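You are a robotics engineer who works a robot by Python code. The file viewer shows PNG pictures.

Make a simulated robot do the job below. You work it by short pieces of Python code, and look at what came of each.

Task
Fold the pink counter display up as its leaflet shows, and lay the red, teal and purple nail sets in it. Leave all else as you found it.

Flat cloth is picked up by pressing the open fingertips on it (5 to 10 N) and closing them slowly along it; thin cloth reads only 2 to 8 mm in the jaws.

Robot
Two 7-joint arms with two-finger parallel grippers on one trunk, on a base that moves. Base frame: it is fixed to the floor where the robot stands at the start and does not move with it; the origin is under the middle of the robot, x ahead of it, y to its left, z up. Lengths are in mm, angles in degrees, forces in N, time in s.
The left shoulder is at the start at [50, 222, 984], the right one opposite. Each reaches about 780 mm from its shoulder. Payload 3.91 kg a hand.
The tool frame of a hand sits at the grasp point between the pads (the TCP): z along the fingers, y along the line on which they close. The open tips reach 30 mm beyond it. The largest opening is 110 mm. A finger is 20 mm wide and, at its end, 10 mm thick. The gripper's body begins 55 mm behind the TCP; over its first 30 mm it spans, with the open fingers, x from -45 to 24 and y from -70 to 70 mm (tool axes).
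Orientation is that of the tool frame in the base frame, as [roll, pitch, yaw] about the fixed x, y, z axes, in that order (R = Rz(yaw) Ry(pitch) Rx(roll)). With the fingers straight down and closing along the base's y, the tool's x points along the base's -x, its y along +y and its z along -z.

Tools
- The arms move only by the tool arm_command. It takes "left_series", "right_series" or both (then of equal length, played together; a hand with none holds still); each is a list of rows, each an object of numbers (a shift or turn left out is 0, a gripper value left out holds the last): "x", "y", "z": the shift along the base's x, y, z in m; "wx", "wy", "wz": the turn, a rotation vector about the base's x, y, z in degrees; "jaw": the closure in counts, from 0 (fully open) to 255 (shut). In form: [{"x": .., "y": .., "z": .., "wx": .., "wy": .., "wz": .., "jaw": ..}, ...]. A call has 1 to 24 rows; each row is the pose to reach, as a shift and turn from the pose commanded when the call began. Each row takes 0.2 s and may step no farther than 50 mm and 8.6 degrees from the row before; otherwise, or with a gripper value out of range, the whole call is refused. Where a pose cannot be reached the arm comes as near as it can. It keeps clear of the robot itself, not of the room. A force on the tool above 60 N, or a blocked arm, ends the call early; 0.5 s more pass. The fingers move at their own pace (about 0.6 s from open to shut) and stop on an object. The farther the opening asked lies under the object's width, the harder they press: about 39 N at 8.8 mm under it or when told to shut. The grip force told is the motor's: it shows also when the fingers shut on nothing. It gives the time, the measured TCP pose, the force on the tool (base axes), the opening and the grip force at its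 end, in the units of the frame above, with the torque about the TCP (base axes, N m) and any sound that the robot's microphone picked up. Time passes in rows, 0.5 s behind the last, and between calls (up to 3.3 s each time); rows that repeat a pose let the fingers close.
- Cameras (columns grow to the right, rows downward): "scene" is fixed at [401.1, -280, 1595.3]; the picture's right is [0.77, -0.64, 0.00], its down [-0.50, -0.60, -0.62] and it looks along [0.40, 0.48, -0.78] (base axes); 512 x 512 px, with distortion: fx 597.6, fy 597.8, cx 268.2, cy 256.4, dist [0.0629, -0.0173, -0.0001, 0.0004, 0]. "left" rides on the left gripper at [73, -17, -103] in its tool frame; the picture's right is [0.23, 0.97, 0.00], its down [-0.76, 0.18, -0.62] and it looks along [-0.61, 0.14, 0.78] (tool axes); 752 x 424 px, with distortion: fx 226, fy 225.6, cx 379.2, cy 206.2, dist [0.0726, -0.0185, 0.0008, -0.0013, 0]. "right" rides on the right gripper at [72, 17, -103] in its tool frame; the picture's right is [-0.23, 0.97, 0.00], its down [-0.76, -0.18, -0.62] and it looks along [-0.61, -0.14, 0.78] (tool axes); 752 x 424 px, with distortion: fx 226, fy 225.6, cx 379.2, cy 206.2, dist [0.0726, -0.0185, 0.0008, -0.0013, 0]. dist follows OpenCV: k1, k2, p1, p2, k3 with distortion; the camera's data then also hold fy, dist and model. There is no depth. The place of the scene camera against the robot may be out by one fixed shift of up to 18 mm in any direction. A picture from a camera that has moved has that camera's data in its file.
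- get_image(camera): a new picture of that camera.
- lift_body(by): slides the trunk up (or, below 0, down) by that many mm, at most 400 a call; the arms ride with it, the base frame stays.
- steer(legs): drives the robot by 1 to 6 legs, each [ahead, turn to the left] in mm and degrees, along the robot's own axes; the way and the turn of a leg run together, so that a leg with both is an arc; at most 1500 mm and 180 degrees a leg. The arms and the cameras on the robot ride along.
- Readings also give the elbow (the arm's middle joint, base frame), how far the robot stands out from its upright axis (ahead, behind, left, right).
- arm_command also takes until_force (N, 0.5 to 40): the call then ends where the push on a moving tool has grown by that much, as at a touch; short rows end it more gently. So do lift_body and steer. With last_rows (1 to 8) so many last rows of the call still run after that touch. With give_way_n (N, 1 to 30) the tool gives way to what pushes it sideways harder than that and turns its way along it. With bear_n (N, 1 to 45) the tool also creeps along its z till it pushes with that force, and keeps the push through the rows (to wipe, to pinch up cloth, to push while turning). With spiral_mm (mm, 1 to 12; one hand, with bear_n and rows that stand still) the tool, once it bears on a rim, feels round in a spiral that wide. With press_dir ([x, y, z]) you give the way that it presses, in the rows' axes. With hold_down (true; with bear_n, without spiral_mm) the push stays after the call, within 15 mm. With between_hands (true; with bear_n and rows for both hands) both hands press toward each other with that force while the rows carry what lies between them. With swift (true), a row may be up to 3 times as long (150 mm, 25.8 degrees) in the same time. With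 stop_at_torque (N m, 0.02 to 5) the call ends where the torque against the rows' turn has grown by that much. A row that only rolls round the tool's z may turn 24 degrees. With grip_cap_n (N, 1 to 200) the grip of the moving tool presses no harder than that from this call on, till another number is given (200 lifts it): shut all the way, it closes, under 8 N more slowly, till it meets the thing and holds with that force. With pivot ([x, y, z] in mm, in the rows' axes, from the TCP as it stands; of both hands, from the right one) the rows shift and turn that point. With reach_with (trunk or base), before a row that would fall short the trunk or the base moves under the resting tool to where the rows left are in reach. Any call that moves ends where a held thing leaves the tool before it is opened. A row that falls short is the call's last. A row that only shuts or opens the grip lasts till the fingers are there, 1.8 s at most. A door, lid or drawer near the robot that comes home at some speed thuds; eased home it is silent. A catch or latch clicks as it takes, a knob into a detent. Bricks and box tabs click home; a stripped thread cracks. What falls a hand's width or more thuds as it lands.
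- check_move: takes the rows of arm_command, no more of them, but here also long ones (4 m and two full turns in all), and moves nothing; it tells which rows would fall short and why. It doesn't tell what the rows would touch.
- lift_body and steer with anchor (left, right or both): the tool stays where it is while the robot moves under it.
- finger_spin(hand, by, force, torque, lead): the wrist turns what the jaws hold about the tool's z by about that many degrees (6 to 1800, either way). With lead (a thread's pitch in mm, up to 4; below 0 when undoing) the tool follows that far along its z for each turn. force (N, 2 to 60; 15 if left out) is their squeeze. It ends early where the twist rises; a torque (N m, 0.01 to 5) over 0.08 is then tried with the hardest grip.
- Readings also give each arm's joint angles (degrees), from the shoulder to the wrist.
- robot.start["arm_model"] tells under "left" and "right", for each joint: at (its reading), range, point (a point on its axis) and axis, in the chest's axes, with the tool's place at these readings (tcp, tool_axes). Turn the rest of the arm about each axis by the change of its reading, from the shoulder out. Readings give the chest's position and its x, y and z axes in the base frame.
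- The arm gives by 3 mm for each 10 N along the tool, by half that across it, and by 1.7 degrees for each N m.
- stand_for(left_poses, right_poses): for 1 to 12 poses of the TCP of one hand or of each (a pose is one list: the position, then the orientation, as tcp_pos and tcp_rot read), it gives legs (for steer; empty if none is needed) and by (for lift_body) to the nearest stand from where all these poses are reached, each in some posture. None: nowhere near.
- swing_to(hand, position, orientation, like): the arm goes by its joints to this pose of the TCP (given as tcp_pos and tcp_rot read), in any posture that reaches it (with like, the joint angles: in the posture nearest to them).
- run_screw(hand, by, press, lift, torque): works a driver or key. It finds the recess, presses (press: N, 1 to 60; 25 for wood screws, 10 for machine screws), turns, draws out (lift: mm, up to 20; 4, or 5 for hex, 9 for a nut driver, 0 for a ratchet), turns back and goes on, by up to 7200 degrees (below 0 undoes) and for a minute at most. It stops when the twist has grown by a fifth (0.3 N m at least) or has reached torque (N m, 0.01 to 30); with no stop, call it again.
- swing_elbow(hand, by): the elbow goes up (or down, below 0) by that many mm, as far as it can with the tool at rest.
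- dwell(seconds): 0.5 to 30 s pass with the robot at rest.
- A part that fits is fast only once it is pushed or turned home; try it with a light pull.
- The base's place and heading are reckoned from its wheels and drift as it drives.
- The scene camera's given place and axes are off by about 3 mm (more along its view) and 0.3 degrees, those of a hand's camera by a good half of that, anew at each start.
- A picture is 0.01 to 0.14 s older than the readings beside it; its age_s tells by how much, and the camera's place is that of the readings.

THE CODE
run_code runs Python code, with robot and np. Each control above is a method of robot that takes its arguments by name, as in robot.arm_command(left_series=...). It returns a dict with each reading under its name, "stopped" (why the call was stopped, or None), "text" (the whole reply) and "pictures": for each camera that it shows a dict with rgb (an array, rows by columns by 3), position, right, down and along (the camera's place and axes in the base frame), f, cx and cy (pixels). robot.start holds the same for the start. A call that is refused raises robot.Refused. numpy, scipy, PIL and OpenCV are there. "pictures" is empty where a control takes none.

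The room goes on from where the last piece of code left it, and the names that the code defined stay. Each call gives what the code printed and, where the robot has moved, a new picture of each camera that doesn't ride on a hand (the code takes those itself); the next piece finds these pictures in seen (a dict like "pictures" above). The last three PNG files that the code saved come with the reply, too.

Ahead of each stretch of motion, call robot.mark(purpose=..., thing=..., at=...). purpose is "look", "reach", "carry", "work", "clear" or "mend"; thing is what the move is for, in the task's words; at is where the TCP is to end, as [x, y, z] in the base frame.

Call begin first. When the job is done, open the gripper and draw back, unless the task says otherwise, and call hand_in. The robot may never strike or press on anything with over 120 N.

Request:
begin()

```text
The code runs in /workdir/runs/start0.
time: 0.0
left_tcp_pos: [372.8, 156.0, 1039.3]
left_tcp_rot: [180.0, 0.1, -179.9]
left_force: [-1.5, 0.9, 0.3]
left_torque: [0.0, 0.01, -0.01]
left_grip_width: 110.2
left_grasp_force: 0.1
left_joint angles: [116.5, 38.1, -75.8, 99.1, -62.1, 115.2, -109.9]
left_elbow: [269.3, 390.7, 1099.2]
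right_tcp_pos: [388.9, -106.9, 998.2]
right_tcp_rot: [179.9, -0.1, -180.0]
right_force: [-0.2, -0.4, 0.1]
right_torque: [0.01, 0.02, 0.05]
right_grip_width: 110.1
right_grasp_force: 0.0
right_joint angles: [104.8, 29.4, -69.0, 98.6, -71.3, 115.2, -104.1]
right_elbow: [307.4, -352.7, 1058.4]
trunk travel left (down, up): [-226.0, 256.0]
robot x, y, heading: [-0.3, -3.7, -0.2]
stands out: [434.0, 293.0, 458.0, 420.0]
chest position: [0.6, -0.0, 985.6]
chest axes: [[1.0, 0.0, 0.0], [0.0, 1.0, 0.0], [0.0, 0.0, 1.0]]
at 0 s; pictures: scene
```

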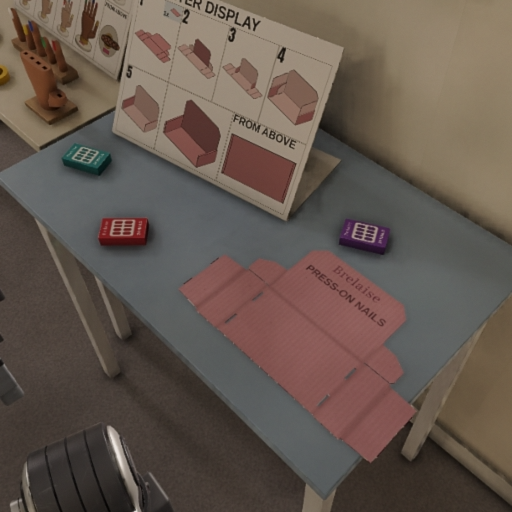

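```python
from PIL import Image
import cv2, json
print({k:v for k,v in robot.start.items() if k not in ('pictures','text')})
P={}
for c in ['scene','left','right']:
    r=robot.get_image(camera=c)
    p=r['pictures'][c]; P[c]=p
    print(c,{k:v for k,v in p.items() if k!='rgb'})
Image.fromarray(P['scene']['rgb']).resize((1536,1536),Image.LANCZOS).save('scene0.png')
Image.fromarray(P['left']['rgb']).resize((1504,848),Image.LANCZOS).save('left0.png')
Image.fromarray(P['right']['rgb']).resize((1504,848),Image.LANCZOS).save('right0.png')
```

```text
{'stopped': None, 'time': 0.0, 'left_tcp_pos': [372.8, 156.0, 1039.3], 'left_tcp_rot': [180.0, 0.1, -179.9], 'left_force': [-1.5, 0.9, 0.3], 'left_torque': [0.0, 0.01, -0.01], 'left_grip_width': 110.2, 'left_grasp_force': 0.1, 'left_joint angles': [116.5, 38.1, -75.8, 99.1, -62.1, 115.2, -109.9], 'left_elbow': [269.3, 390.7, 1099.2], 'right_tcp_pos': [388.9, -106.9, 998.2], 'right_tcp_rot': [179.9, -0.1, -180.0], 'right_force': [-0.2, -0.4, 0.1], 'right_torque': [0.01, 0.02, 0.05], 'right_grip_width': 110.1, 'right_grasp_force': 0.0, 'right_joint angles': [104.8, 29.4, -69.0, 98.6, -71.3, 115.2, -104.1], 'right_elbow': [307.4, -352.7, 1058.4], 'trunk travel left (down, up)': [-226.0, 256.0], 'robot x, y, heading': [-0.3, -3.7, -0.2], 'stands out': [434.0, 293.0, 458.0, 420.0], 'chest position': [0.6, -0.0, 985.6], 'chest axes': [[1.0, 0.0, 0.0], [0.0, 1.0, 0.0], [0.0, 0.0, 1.0]], 'arm_model': {'left': {'at': [116.49, 38.12, -75.79, 99.06, -62.14, 115.16, -109.94], 'range': [[-66.0, 170.0], [-23.0, 147.0], [-147.0, 147.0], [2.0, 144.0], [-164.0, 164.0], [-115.0, 115.0], [-172.0, 172.0]], 'point': [[50.0, 157.8, 0.0], [50.0, 222.2, 0.0], [112.9, 277.3, 31.3], [268.1, 390.7, 114.2], [311.9, 322.1, 161.8], [372.6, 155.6, 245.1], [372.6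, 155.6, 190.1]], 'axis': [[0.0, -1.0, 0.0], [-0.446, 0.0, 0.895], [-0.7042, -0.6173, -0.3509], [0.568, -0.1932, -0.8], [-0.3099, 0.8503, -0.4253], [0.9395, 0.3425, 0.0002], [-0.0003, 0.0001, 1.0]], 'slides': [False, False, False, False, False, False, False], 'tcp': [372.6, 155.6, 55.1], 'tool_axes': [[-1.0, -0.0015, -0.0003], [-0.0015, 1.0, -0.0001], [0.0003, -0.0001, -1.0]]}, 'right': {'at': [104.85, 29.36, -69.0, 98.56, -71.32, 115.16, -104.15], 'range': [[-66.0, 170.0], [-23.0, 147.0], [-147.0, 147.0], [2.0, 144.0], [-164.0, 164.0], [-115.0, 115.0], [-172.0, 172.0]], 'point': [[50.0, -157.8, 0.0], [50.0, -222.2, 0.0], [125.2, -266.0, 19.9], [307.7, -351.9, 75.7], [345.8, -278.3, 120.7], [389.2, -106.4, 204.0], [389.2, -106.4, 149.0]], 'axis': [[0.0, -1.0, 0.0], [0.2562, 0.0, -0.9666], [0.8424, -0.4903, 0.2233], [-0.4091, -0.3124, 0.8574], [0.2214, 0.8776, 0.4253], [-0.9696, 0.2445, 0.0001], [-0.0001, 0.0002, -1.0]], 'slides': [False, False, False, False, False, False, False], 'tcp': [389.2, -106.4, 14.0], 'tool_axes': [[-1.0, 0.0001, 0.0001], [0.0001, 1.0, 0.0002], [-0.0001, 0.0002, -1.0]]}}}
scene {'position': array([ 401.1, -280. , 1595.3]), 'right': array([ 0.7717, -0.636 ,  0.    ]), 'down': array([-0.4979, -0.6042, -0.6222]), 'along': array([ 0.3957,  0.4801, -0.7829]), 'f': 597.6, 'cx': 268.2, 'cy': 256.4, 'fy': 597.8, 'dist': array([ 0.0629, -0.0173, -0.0001,  0.0004,  0.    ]), 'model': 'radial', 'age_s': 0.03}
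left {'position': array([ 299.4,  138.1, 1143.3]), 'right': array([-2.284e-01,  9.736e-01,  9.000e-04]), 'down': array([0.7613, 0.1779, 0.6235]), 'along': array([ 0.6069,  0.143 , -0.7818]), 'f': 226.0, 'cx': 379.2, 'cy': 206.2, 'fy': 225.6, 'dist': array([ 0.0726, -0.0185,  0.0008, -0.0013,  0.    ]), 'model': 'radial', 'age_s': 0.03}
right {'position': array([ 315.3,  -90.4, 1102.5]), 'right': array([ 2.271e-01,  9.738e-01, -2.000e-04]), 'down': array([ 0.7613, -0.1775,  0.6236]), 'along': array([ 0.6072, -0.1418, -0.7817]), 'f': 226.0, 'cx': 379.2, 'cy': 206.2, 'fy': 225.6, 'dist': array([ 0.0726, -0.0185,  0.0008, -0.0013,  0.    ]), 'model': 'radial', 'age_s': 0.034}
at 0 s; pictures: scene0.png, left0.png, right0.png
```

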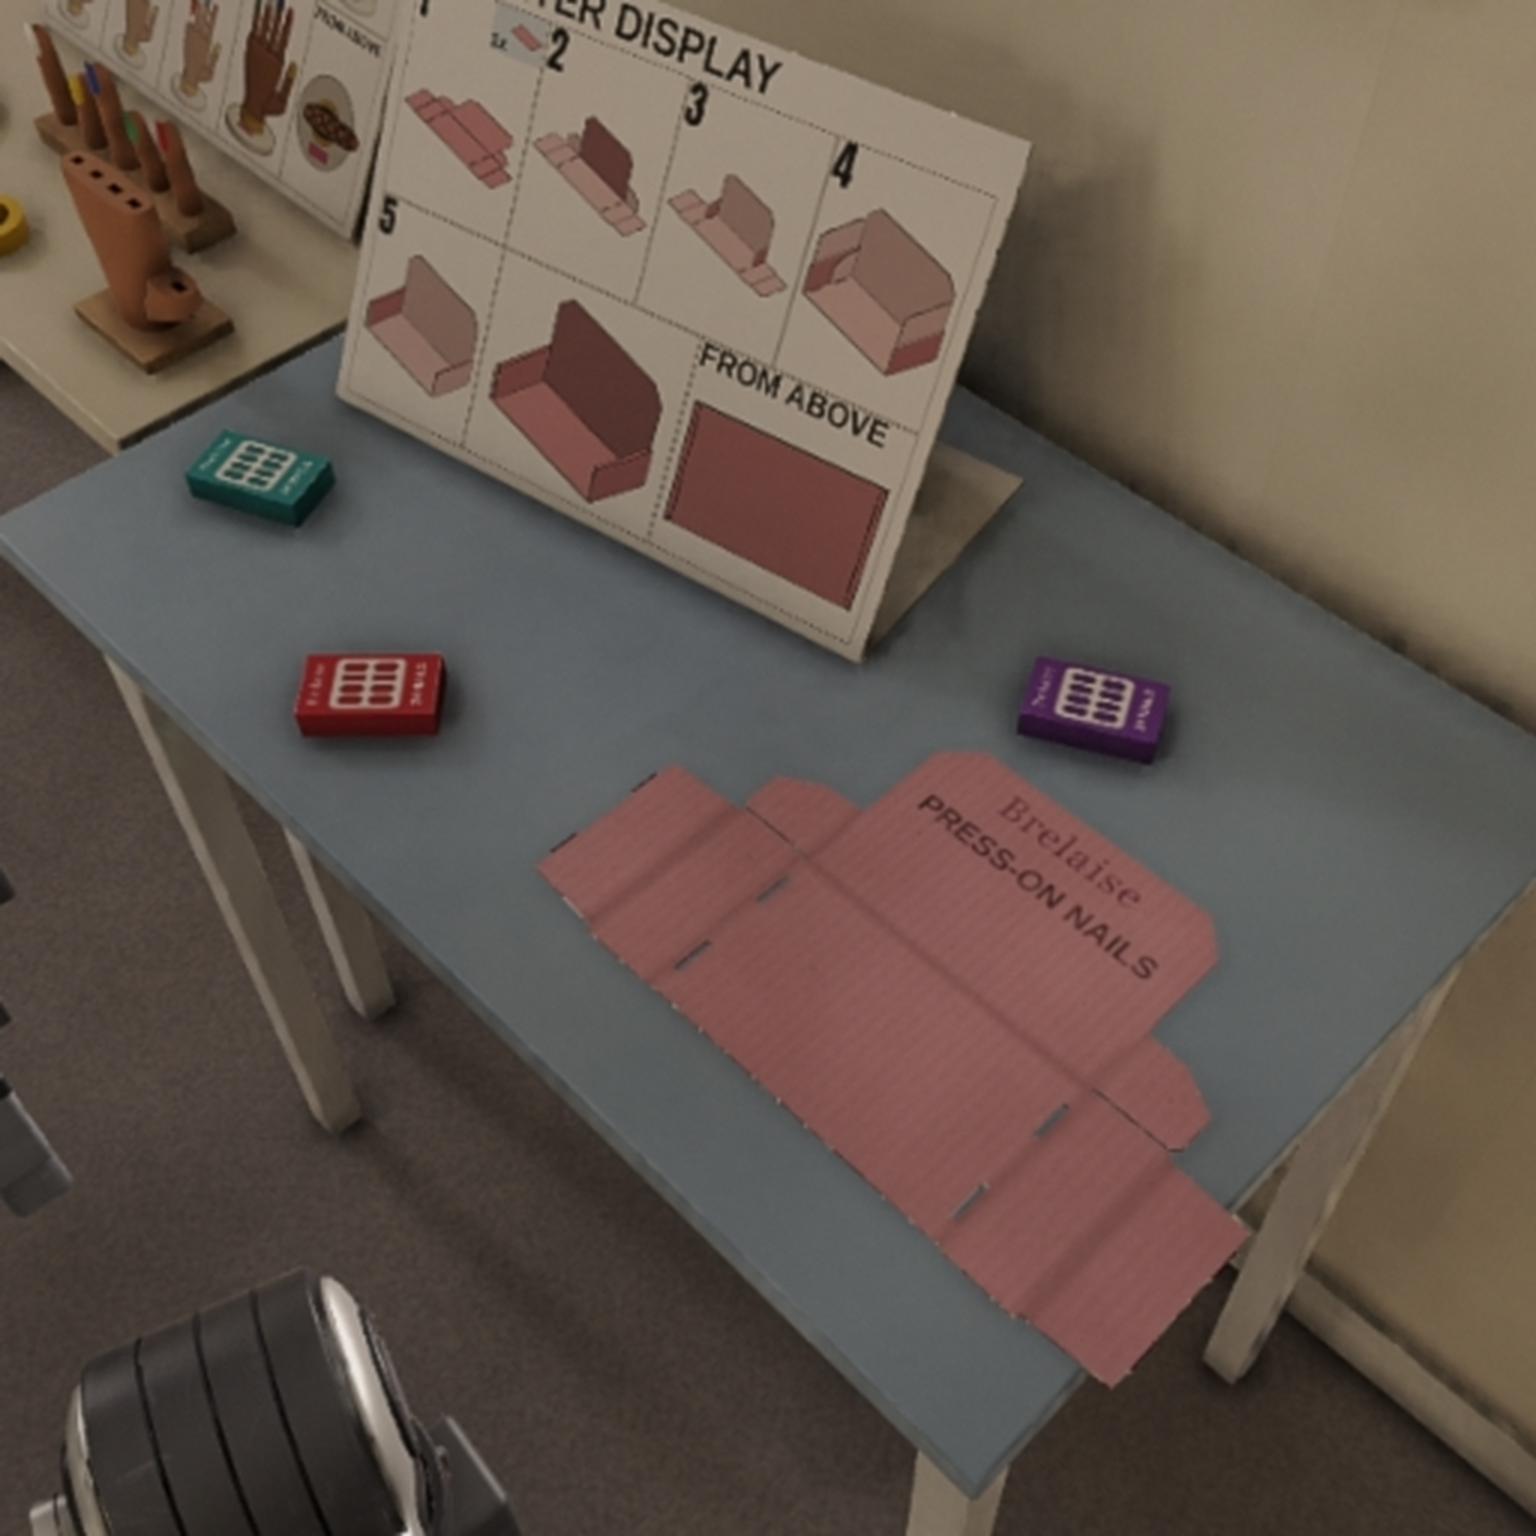

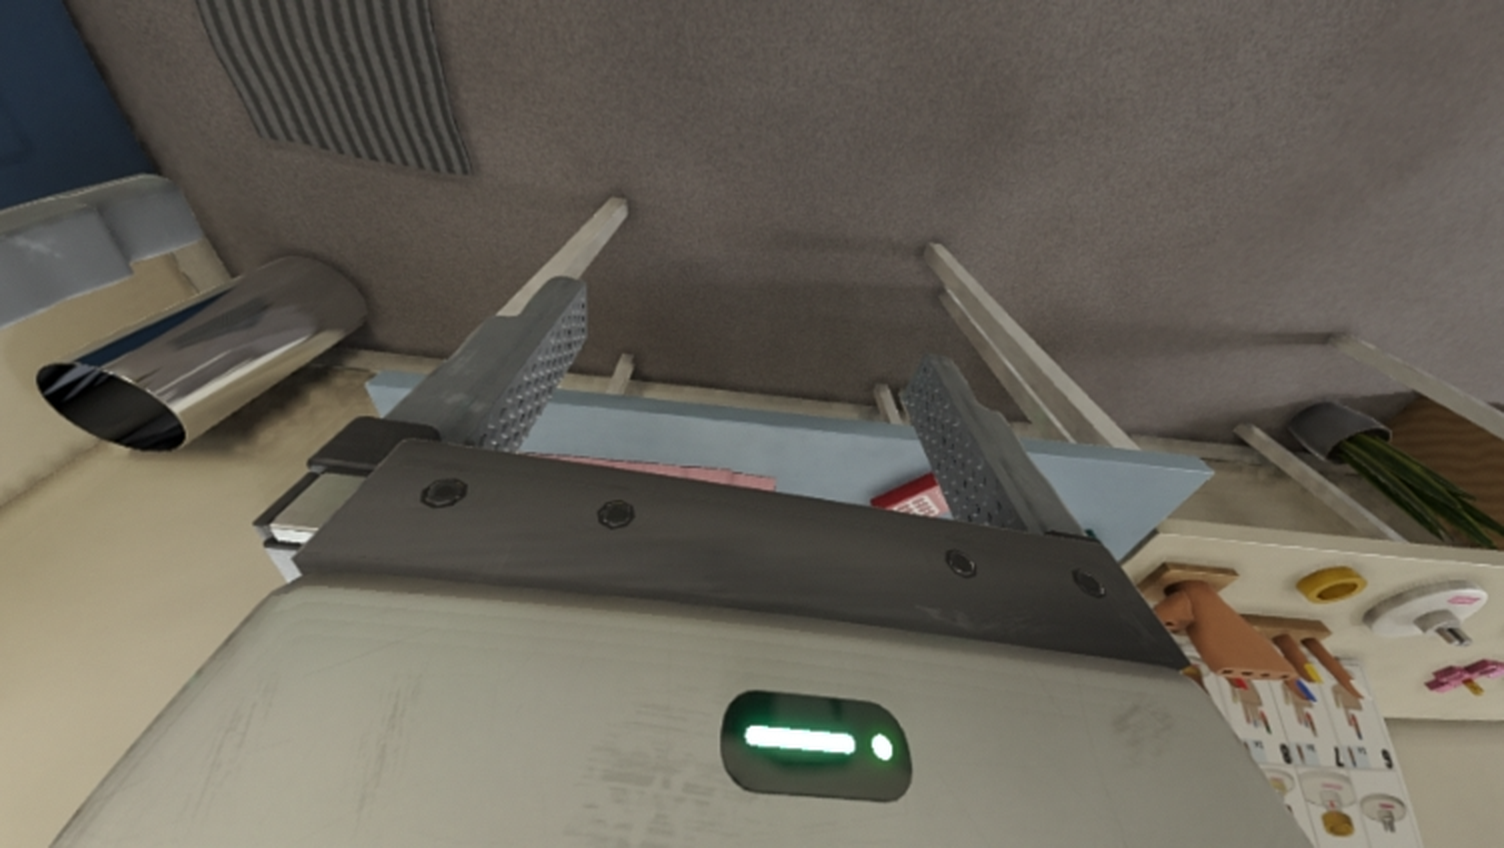

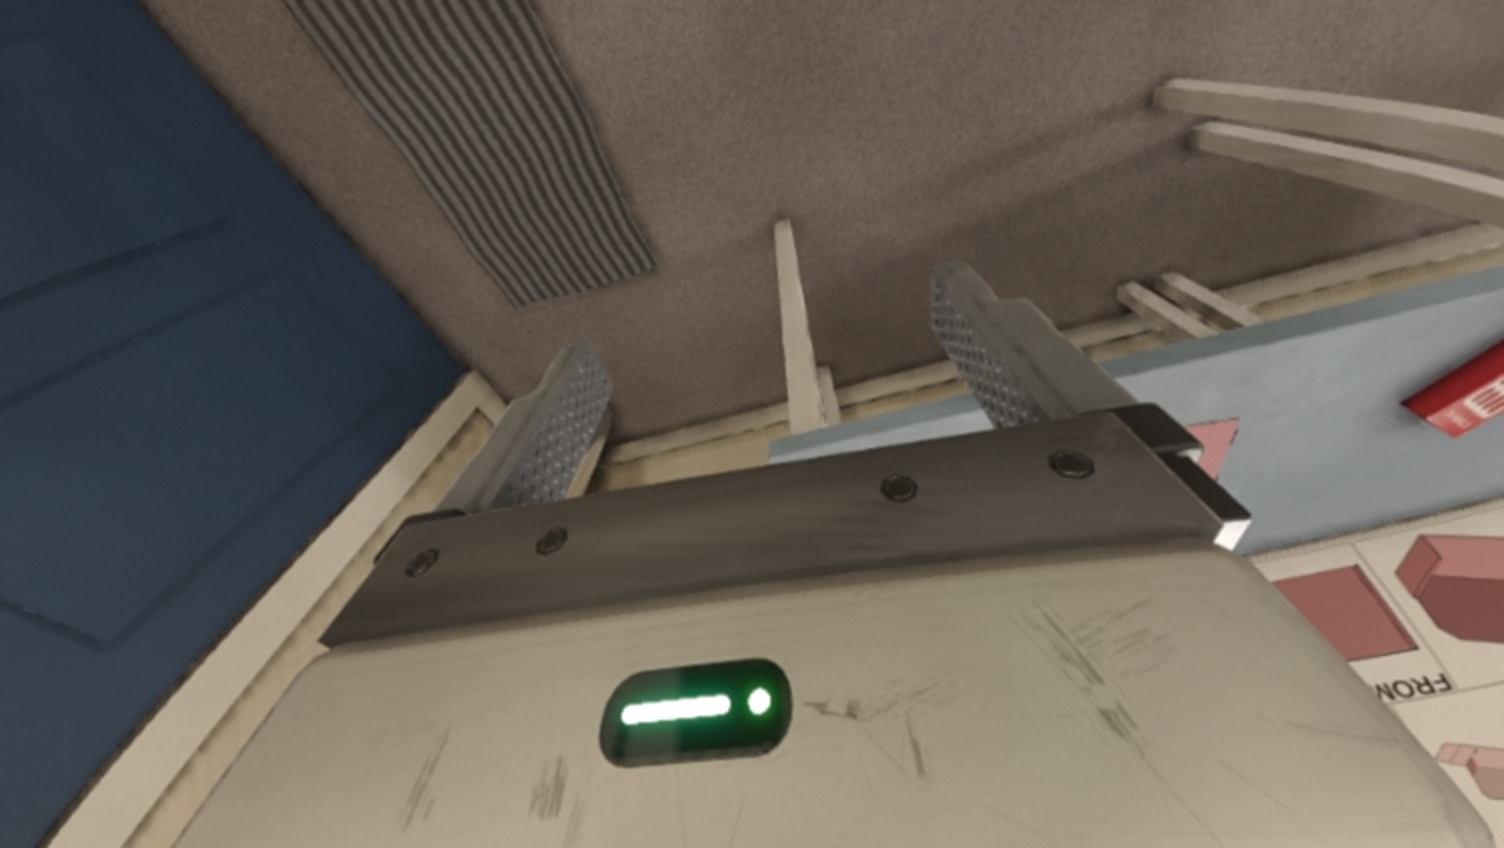

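```python
from scipy.spatial.transform import Rotation as Rot
def camK(p): return np.array([[p['f'],0,p['cx']],[0,p.get('fy',p['f']),p['cy']],[0,0,1.]])
def camR(p): return np.array([p['right'],p['down'],p['along']],float)
def ray(p,u,v):
    n=cv2.undistortPointsIter(np.array([[[u,v]]],float),camK(p),np.array(p['dist'],float),None,None,(3,50,1e-9))[0,0]
    d=camR(p).T@np.array([n[0],n[1],1]); return np.array(p['position'],float),d/np.linalg.norm(d)
def onz(p,u,v,z):
    o,d=ray(p,u,v); return o+d*(z-o[2])/d[2]
def proj(p,X):
    X=np.atleast_2d(np.array(X,float))
    Xc=(X-np.array(p['position']))@camR(p).T
    uv,_=cv2.projectPoints(Xc.reshape(-1,1,3),np.zeros(3),np.zeros(3),camK(p),np.array(p['dist'],float))
    return uv.reshape(-1,2)
def tri(obs):
    A=np.zeros((3,3));b=np.zeros(3);rs=[]
    for p,u,v in obs:
        o,d=ray(p,u,v);M=np.eye(3)-np.outer(d,d);A+=M;b+=M@o;rs.append((o,d))
    X=np.linalg.solve(A,b)
    return X,[round(float(np.linalg.norm(np.cross(X-o,d))),1) for o,d in rs]
def avg(c,n=6):
    ims=[robot.get_image(camera=c)['pictures'][c] for i in range(n)]
    p=dict(ims[-1]); p['rgb']=np.mean([i['rgb'].astype(float) for i in ims],0).round().astype(np.uint8); return p
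def crop(p,box,s,fn,gain=1.0):
    im=Image.fromarray(np.clip(p['rgb']*gain,0,255).astype(np.uint8)).crop(box); im=im.resize((int(im.width*s),int(im.height*s)),Image.BICUBIC); im.save(fn)
S0=avg('scene',12)
crop(S0,(105,0,345,225),6,'a.png',1.4)
crop(S0,(170,235,430,470),6,'b.png',1.4)
print('table corner near right',tri([(S0,975/3,1495/3),(P['left'],367/2,386/2),(P['right'],770/2,460/2)]))
print('table corner near left',tri([(S0,-5/3,530/3),(P['left'],1213/2,472/2)]))
print('blank corner', tri([(S0,537/3,866/3),(P['left'],776/2,478/2),(P['right'],1239/2,419/2)]))
```

```text
table corner near right (array([ 609.1559647 , -144.21169906,  802.05191217]), [1.9, 4.1, 3.9])
table corner near left (array([533.76215758, 672.93036078, 802.29662373]), [0.9, 0.9])
blank corner (array([647.56367417, 241.48377025, 802.14899393]), [4.5, 1.9, 3.7])
at 0 s; pictures: a.png, b.png
```

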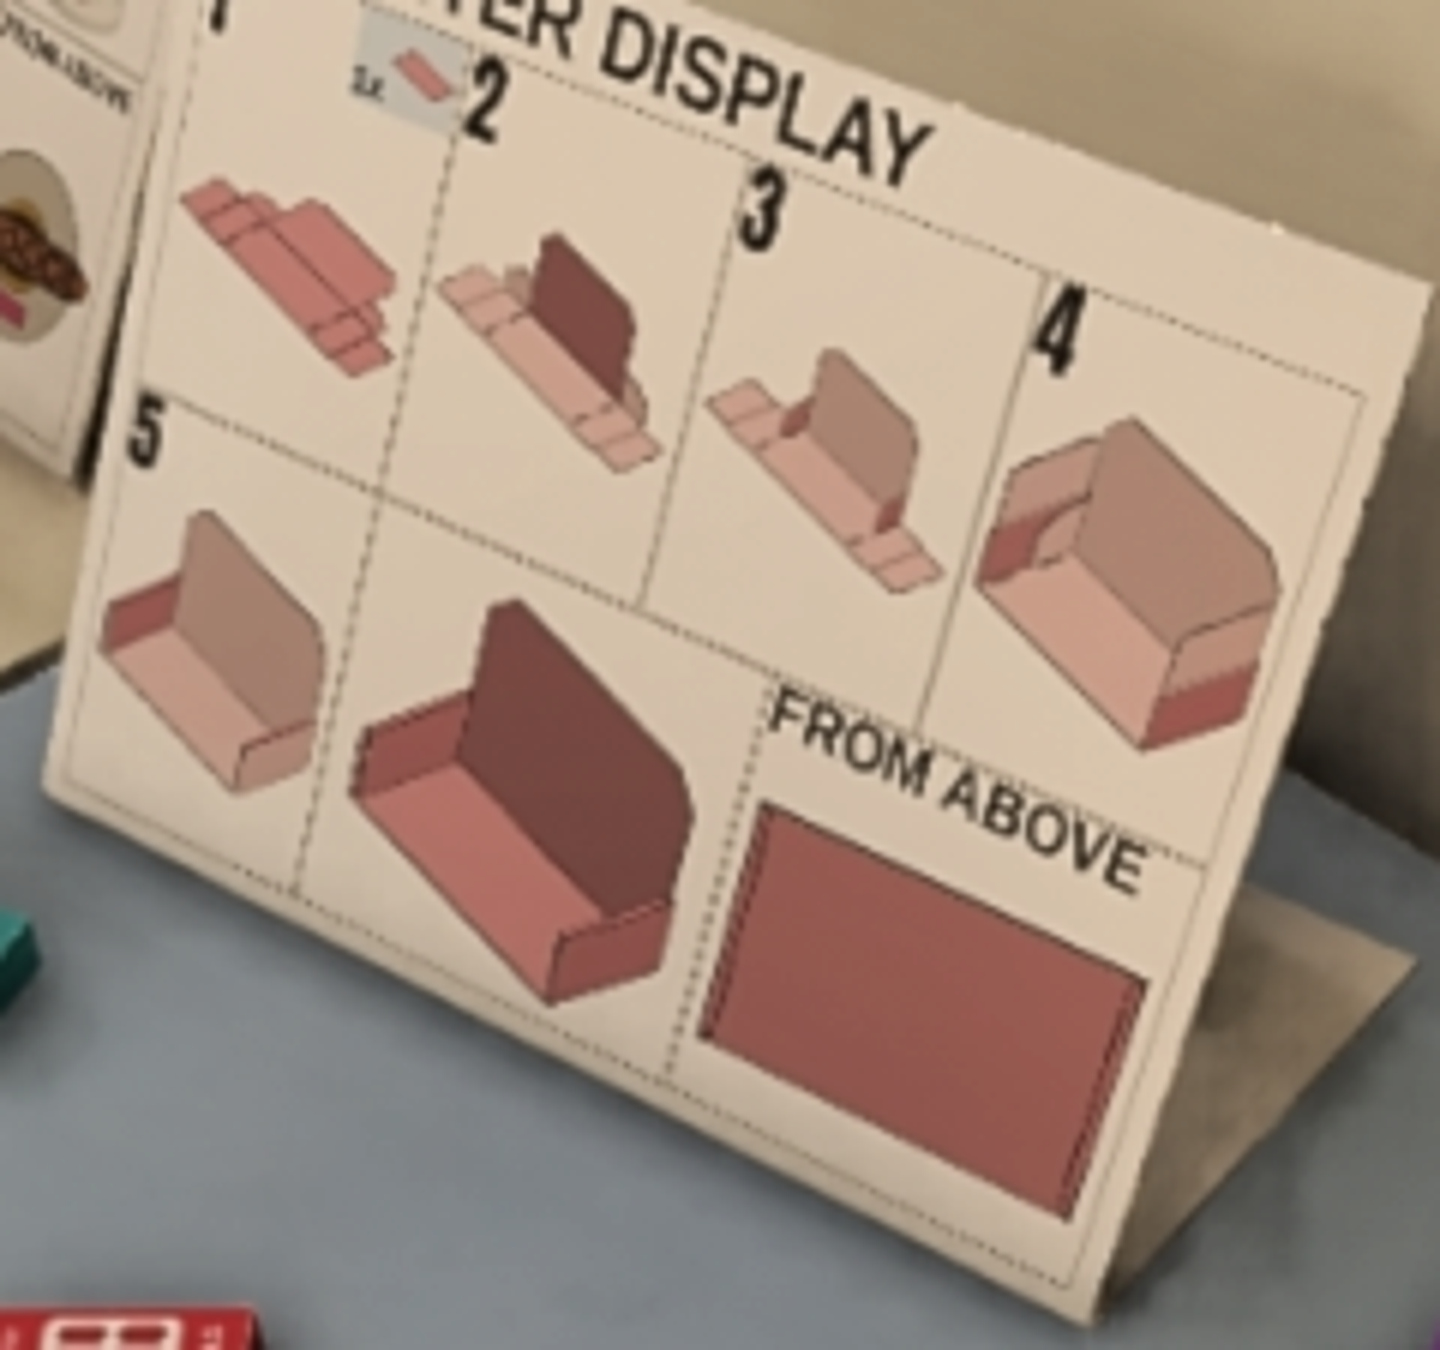

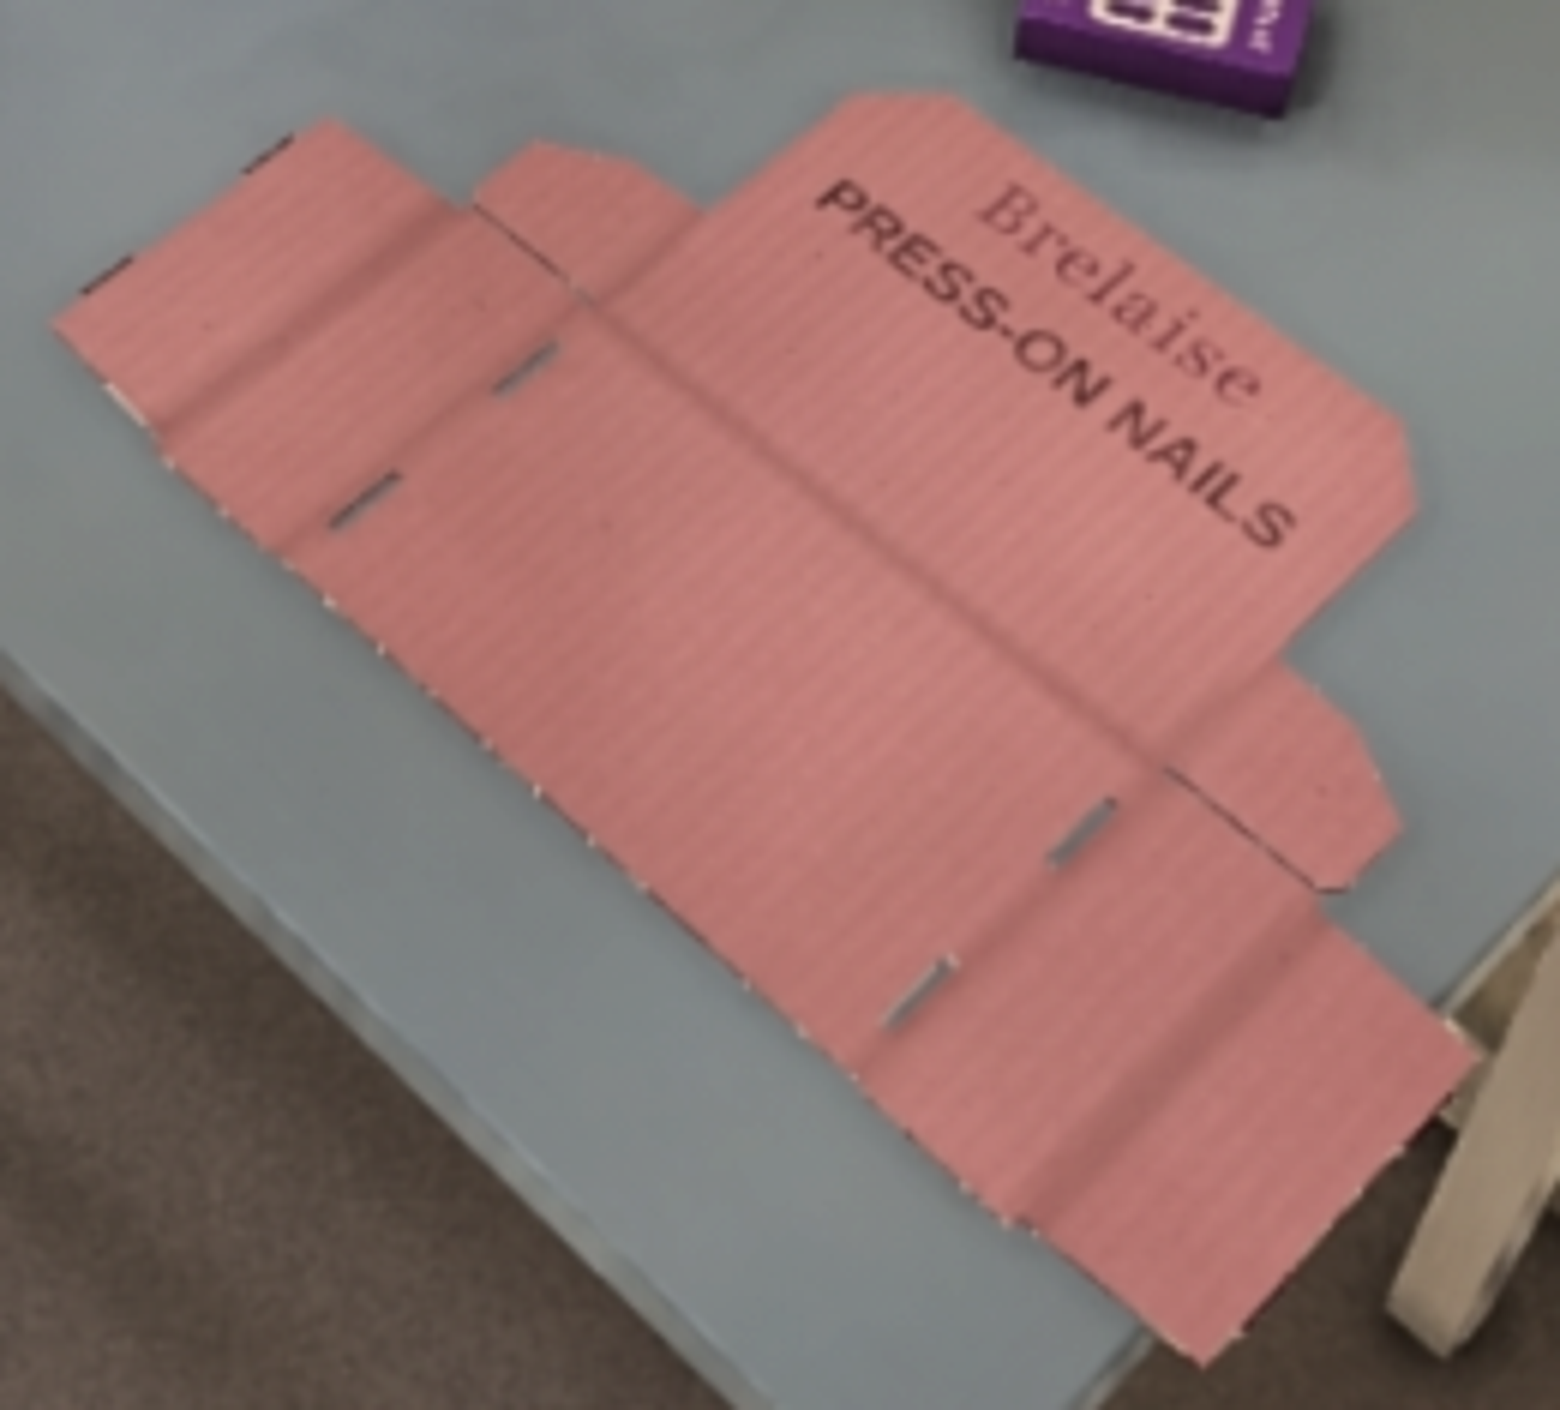

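```python
def ortho(p,z,xr,yr,s,fn,gain=1.3,grid=50):
    # image up = +x, left = +y
    xs=np.arange(xr[1],xr[0],-1/s); ys=np.arange(yr[1],yr[0],-1/s)
    X,Y=np.meshgrid(xs,ys,indexing='ij')
    pts=np.stack([X.ravel(),Y.ravel(),np.full(X.size,z)],1)
    Xc=(pts-np.array(p['position']))@camR(p).T
    x=Xc[:,0]/Xc[:,2];y=Xc[:,1]/Xc[:,2];r2=x*x+y*y;k1,k2,p1,p2,k3=p['dist']
    f=1+k1*r2+k2*r2*r2
    u=(x*f+2*p1*x*y+p2*(r2+2*x*x))*p['f']+p['cx'];v=(y*f+p1*(r2+2*y*y)+2*p2*x*y)*p['fy']+p['cy']
    bad=(Xc[:,2]<=0)|(r2>4.5);u[bad]=-10
    im=cv2.remap(p['rgb'],u.reshape(X.shape).astype(np.float32),v.reshape(X.shape).astype(np.float32),cv2.INTER_CUBIC)
    im=np.clip(im*gain,0,255).astype(np.uint8)
    if grid:
      ov=im.copy()
      for gx in range(int(np.ceil(xr[0]/grid))*grid,xr[1],grid):
        r=int((xr[1]-gx)*s);cv2.line(ov,(0,r),(im.shape[1],r),(255,255,0),1);cv2.putText(im,str(gx),(2,r-2),0,0.5,(255,255,0),1);cv2.putText(ov,str(gx),(2,r-2),0,0.5,(255,255,0),1)
      for gy in range(int(np.ceil(yr[0]/grid))*grid,yr[1],grid):
        c=int((yr[1]-gy)*s);cv2.line(ov,(c,0),(c,im.shape[0]),(255,255,0),1);cv2.putText(im,str(gy),(c+2,14),0,0.5,(255,255,0),1);cv2.putText(ov,str(gy),(c+2,14),0,0.5,(255,255,0),1)
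      im=cv2.addWeighted(im,0.7,ov,0.3,0)
    if fn: Image.fromarray(im).save(fn)
    return im
ortho(S0,802,(480,1220),(-250,760),1.5,'a.png')
pts={'FL':(52,325),'BL':(330,117),'FR':(1203,1366),'BR':(1482,1055),'rollL_f':(158,440),'rollL_b':(455,208),'sideL_f':(275,552),'sideL_b':(590,298),'sideR_f':(855,1076),'sideR_b':(1165,768),'rollR_f':(1015,1220),'rollR_b':(1318,905),
'hL1':(848,95),'hL2':(952,93),'hR2':(1402,420),'hR1':(1418,510),'earL0':(703,210),'earL1':(628,158),'earL2':(540,141),'earL3':(474,190),'earR0':(1280,655),'earR1':(1355,718),'earR2':(1402,828),'earR3':(1347,888),
'slotL1a':(332,528),'slotL1b':(400,475),'slotL2a':(497,393),'slotL2b':(556,343),'slotR1a':(887,1027),'slotR1b':(950,960),'slotR2a':(1053,866),'slotR2b':(1113,802),'tabL1a':(82,293),'tabL1b':(132,258),'tabL2a':(245,173),'tabL2b':(293,137)}
W={k:onz(S0,170+u/6-0.5+1/12,235+v/6-0.5+1/12,804) for k,(u,v) in pts.items()}
ev=W['FL']-W['FR'];ev/=np.linalg.norm(ev);eu=np.array([ev[1],-ev[0],0]);print(np.degrees(np.arctan2(eu[1],eu[0])))
O=(W['sideL_f']+W['sideR_f'])/2;print(O)
for k,w in W.items(): print(k,w.round(1)[:2],round((w-O)@eu,1),round((w-O)@ev,1))
```

```text
5.528908779148318
[660.00556522  50.19300444 804.        ]
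FL [646.1 246.3] 5.0 196.5
BL [747.1 256.2] 106.6 196.6
FR [ 684.2 -147.7] 5.0 -199.3
BR [ 786.3 -138.1] 107.5 -199.5
rollL_f [646.7 197.7] 1.0 148.1
rollL_b [754.5 208.3] 109.2 148.3
sideL_f [650.  150.3] -0.3 100.6
sideL_b [763.8 160.8] 114.0 100.1
sideR_f [670.  -49.9] 0.3 -100.6
sideR_b [782.6 -39.1] 113.4 -100.7
rollR_f [675. -98.] 0.6 -149.0
rollR_b [784.7 -88.1] 110.8 -149.6
hL1 [865.5 169. ] 216.0 98.5
hL2 [888.8 150.8] 237.4 78.1
hR2 [904.1  -6. ] 237.6 -79.5
hR1 [886.5 -27.7] 217.9 -99.3
earL0 [807.  164.1] 157.3 99.2
earL1 [802.7 191.3] 155.7 126.7
earL2 [787.5 211.7] 142.5 148.5
earL3 [762.4 209.9] 117.3 149.1
earR0 [827.6 -34.9] 158.6 -100.9
earR1 [828.9 -59.1] 157.6 -125.0
earR2 [815.4 -86.9] 141.5 -151.4
earR3 [793.3 -89.4] 119.3 -151.8
slotL1a [665.7 146.7] 15.0 95.5
slotL1b [689.2 148.4] 38.5 95.0
slotL2a [724.9 152.5] 74.4 95.6
slotL2b [747.3 155.1] 97.0 96.0
slotR1a [683.9 -45.7] 14.5 -97.7
slotR1b [706.8 -42.7] 37.7 -97.0
slotR2a [742.8 -40.7] 73.6 -98.4
slotR2b [766.1 -37.6] 97.2 -97.6
tabL1a [658.4 249.9] 17.6 199.0
tabL1b [675.6 251. ] 34.9 198.4
tabL2a [716.8 255.2] 76.3 198.6
tabL2b [734.8 257. ] 94.4 198.7
at 0 s; pictures: a.png
```

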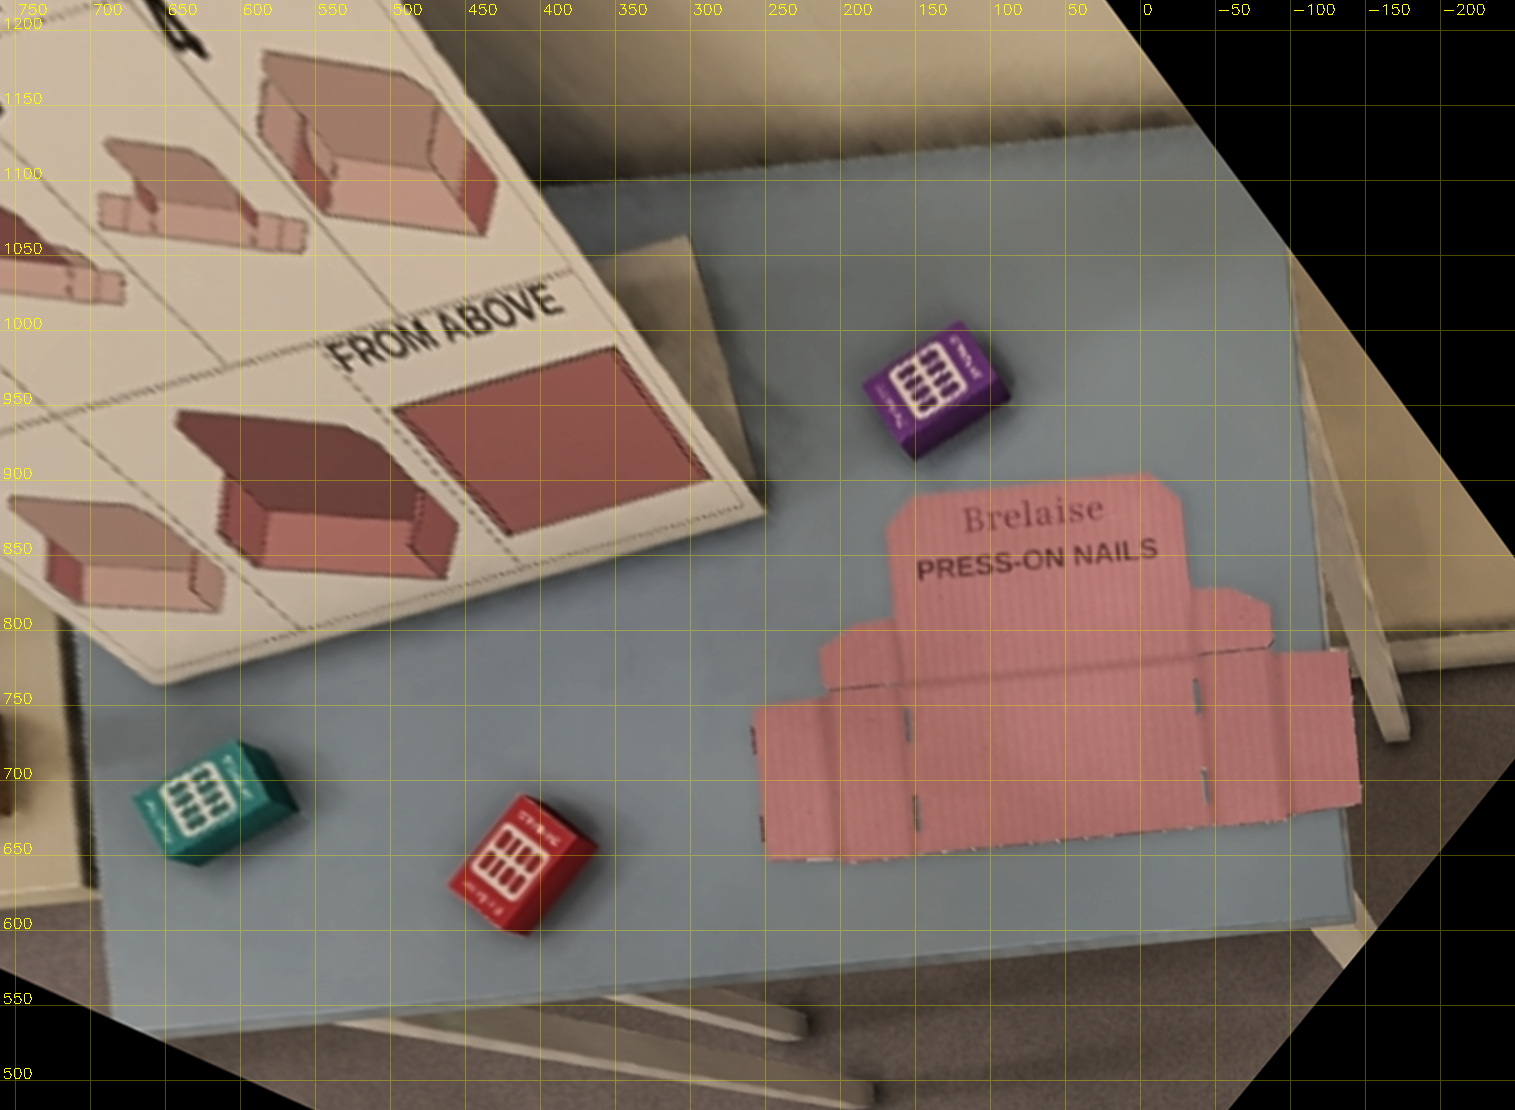

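```python
L0=avg('left',8);R0=avg('right',8)
crop(L0,(180,120,560,290),4,'a.png',1.5)
crop(R0,(200,115,580,285),4,'b.png',1.5)
def toolR(rot): return Rot.from_euler('xyz',rot,degrees=True).as_matrix()
st=robot.start
Rt=toolR(st['right_tcp_rot']);pt=np.array(st['right_tcp_pos'])
im=np.array(Image.open('b.png'))
for sy in (-1,1):
    for (a,b) in [((10,55,30),(-10,55,30)),((10,65,30),(10,55,30)),((10,55,30),(10,55,-30)),((-10,55,30),(-10,55,-30)),((10,65,30),(10,65,-30))]:
        A=np.array([a,b],float)*[1,sy,1]
        uv=(proj(R0,A@Rt.T+pt)+0.5-[200,115])*4
        cv2.line(im,tuple(uv[0].astype(int)),tuple(uv[1].astype(int)),(255,0,0),1)
Image.fromarray(im).save('c.png')
print([m for m in dir(robot) if not m.startswith('_')])
```

```text
['Refused', 'start']
at 0 s; pictures: a.png, b.png, c.png
```

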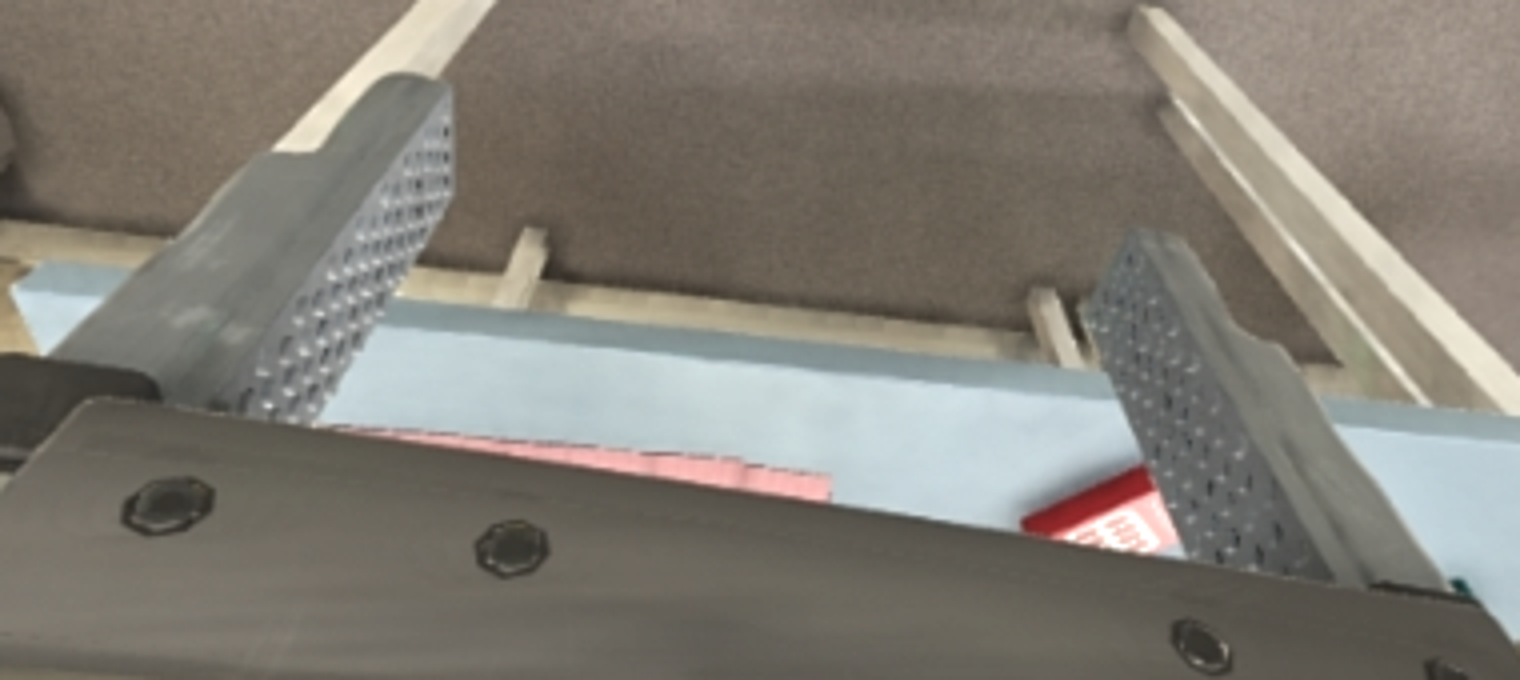

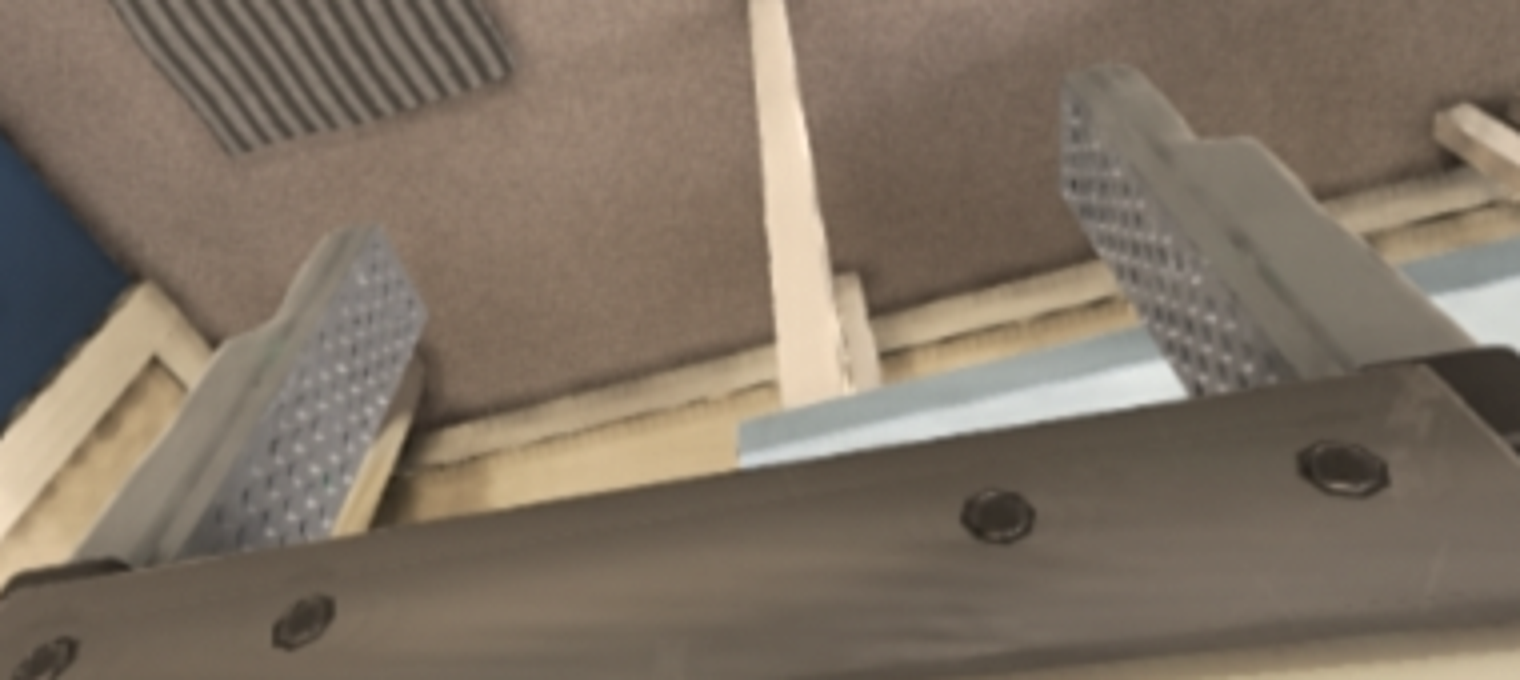

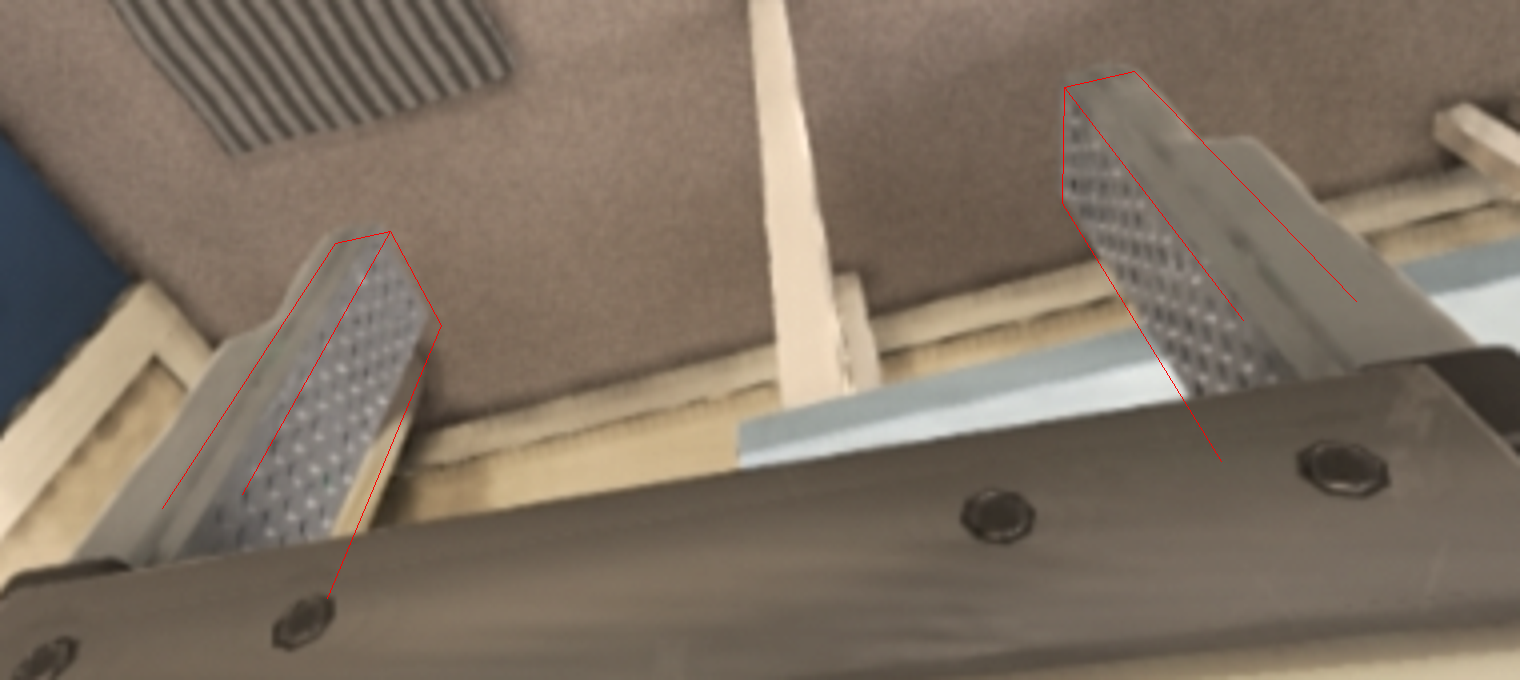

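```python
print('leg near right foot',tri([(L0,618/2,203/2),(R0,783/2,222/2)]))
print('leg near left foot',tri([(L0,932/2,248/2),(R0,1160/2,92/2)]))
for nm,p in (('L',L0),('R',R0)):
    for z in (0,300):
        print(nm,z,[onz(p,u,0,z)[:2].round().tolist() for u in (200,300,376,450,550)])
AM=robot.start['arm_model']
def fk(side,q,allpts=False):
    m=AM[side];R=np.eye(3);t=np.zeros(3);pts=[];axs=[]
    for i in range(7):
        a=np.array(m['axis'][i]);a=a/np.linalg.norm(a);p=np.array(m['point'][i])
        pts.append(R@p+t);axs.append(R@a)
        th=np.radians(q[i]-m['at'][i]);K=np.array([[0,-a[2],a[1]],[a[2],0,-a[0]],[-a[1],a[0],0]])
        Ri=np.eye(3)+np.sin(th)*K+(1-np.cos(th))*K@K
        t=R@(p-Ri@p)+t;R=R@Ri
    T=R@np.array(m['tcp'])+t;RT=R@np.array(m['tool_axes']).T
    return (T,RT,np.array(pts),np.array(axs)) if allpts else (T,RT)
def ik(side,p,Rm,q0=None,it=150):
    m=AM[side];rg=np.array(m['range']);q=np.array(m['at'] if q0 is None else q0,float)
    mid=rg.mean(1);hw=(rg[:,1]-rg[:,0])/2
    for k in range(it):
        T,RT,pts,axs=fk(side,q,True)
        e=np.r_[(p-T)/300,Rot.from_matrix(Rm@RT.T).as_rotvec()]
        J=np.vstack([np.cross(axs,T-pts).T/300,axs.T])
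        Ji=J.T@np.linalg.inv(J@J.T+2e-3*np.eye(6))
        g=-((q-mid)/hw)**7*0.15 if k<it-15 else np.zeros(7)
        dq=Ji@e+(np.eye(7)-Ji@J)@g
        dq*=min(1,0.2/max(1e-9,abs(dq).max()))
        q=np.clip(q+np.degrees(dq),rg[:,0],rg[:,1])
    T,RT=fk(side,q)
    return q,np.linalg.norm(T-p),np.degrees(np.linalg.norm(Rot.from_matrix(Rm@RT.T).as_rotvec()))
def B(u,v,z): return O*[1,1,0]+u*eu+v*ev+[0,0,802+z]
print(robot.stand_for(right_poses=[list(B(250,-30,30))+[180,0,-174.5],list(B(56,-230,30))+[180,0,-174.5]],left_poses=[list(B(56,230,30))+[180,0,-174.5],list(B(130,130,50))+[180,0,-174.5]]))
```

```text
leg near right foot (array([ 632.75761168, -105.07913008,   37.09618792]), [8.6, 8.6])
leg near left foot (array([584.17808734, 655.50821377, -19.79552806]), [1.7, 1.7])
L 0 [[405.0, -499.0], [316.0, -152.0], [250.0, 116.0], [190.0, 379.0], [114.0, 732.0]]
L 300 [[377.0, -331.0], [311.0, -76.0], [263.0, 122.0], [219.0, 316.0], [162.0, 576.0]]
R 0 [[134.0, -687.0], [205.0, -349.0], [263.0, -89.0], [324.0, 164.0], [409.0, 501.0]]
R 300 [[183.0, -525.0], [235.0, -279.0], [277.0, -89.0], [321.0, 95.0], [383.0, 340.0]]
{'stopped': None, 'text': 'legs: [[0.0, 26.6], [503.1, 0.0], [0.0, -26.6]]\nby: -100.0', 'legs': [[0.0, 26.6], [503.1, 0.0], [0.0, -26.6]], 'by': -100.0, 'pictures': {}}
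at 0 s; pictures: scene
```

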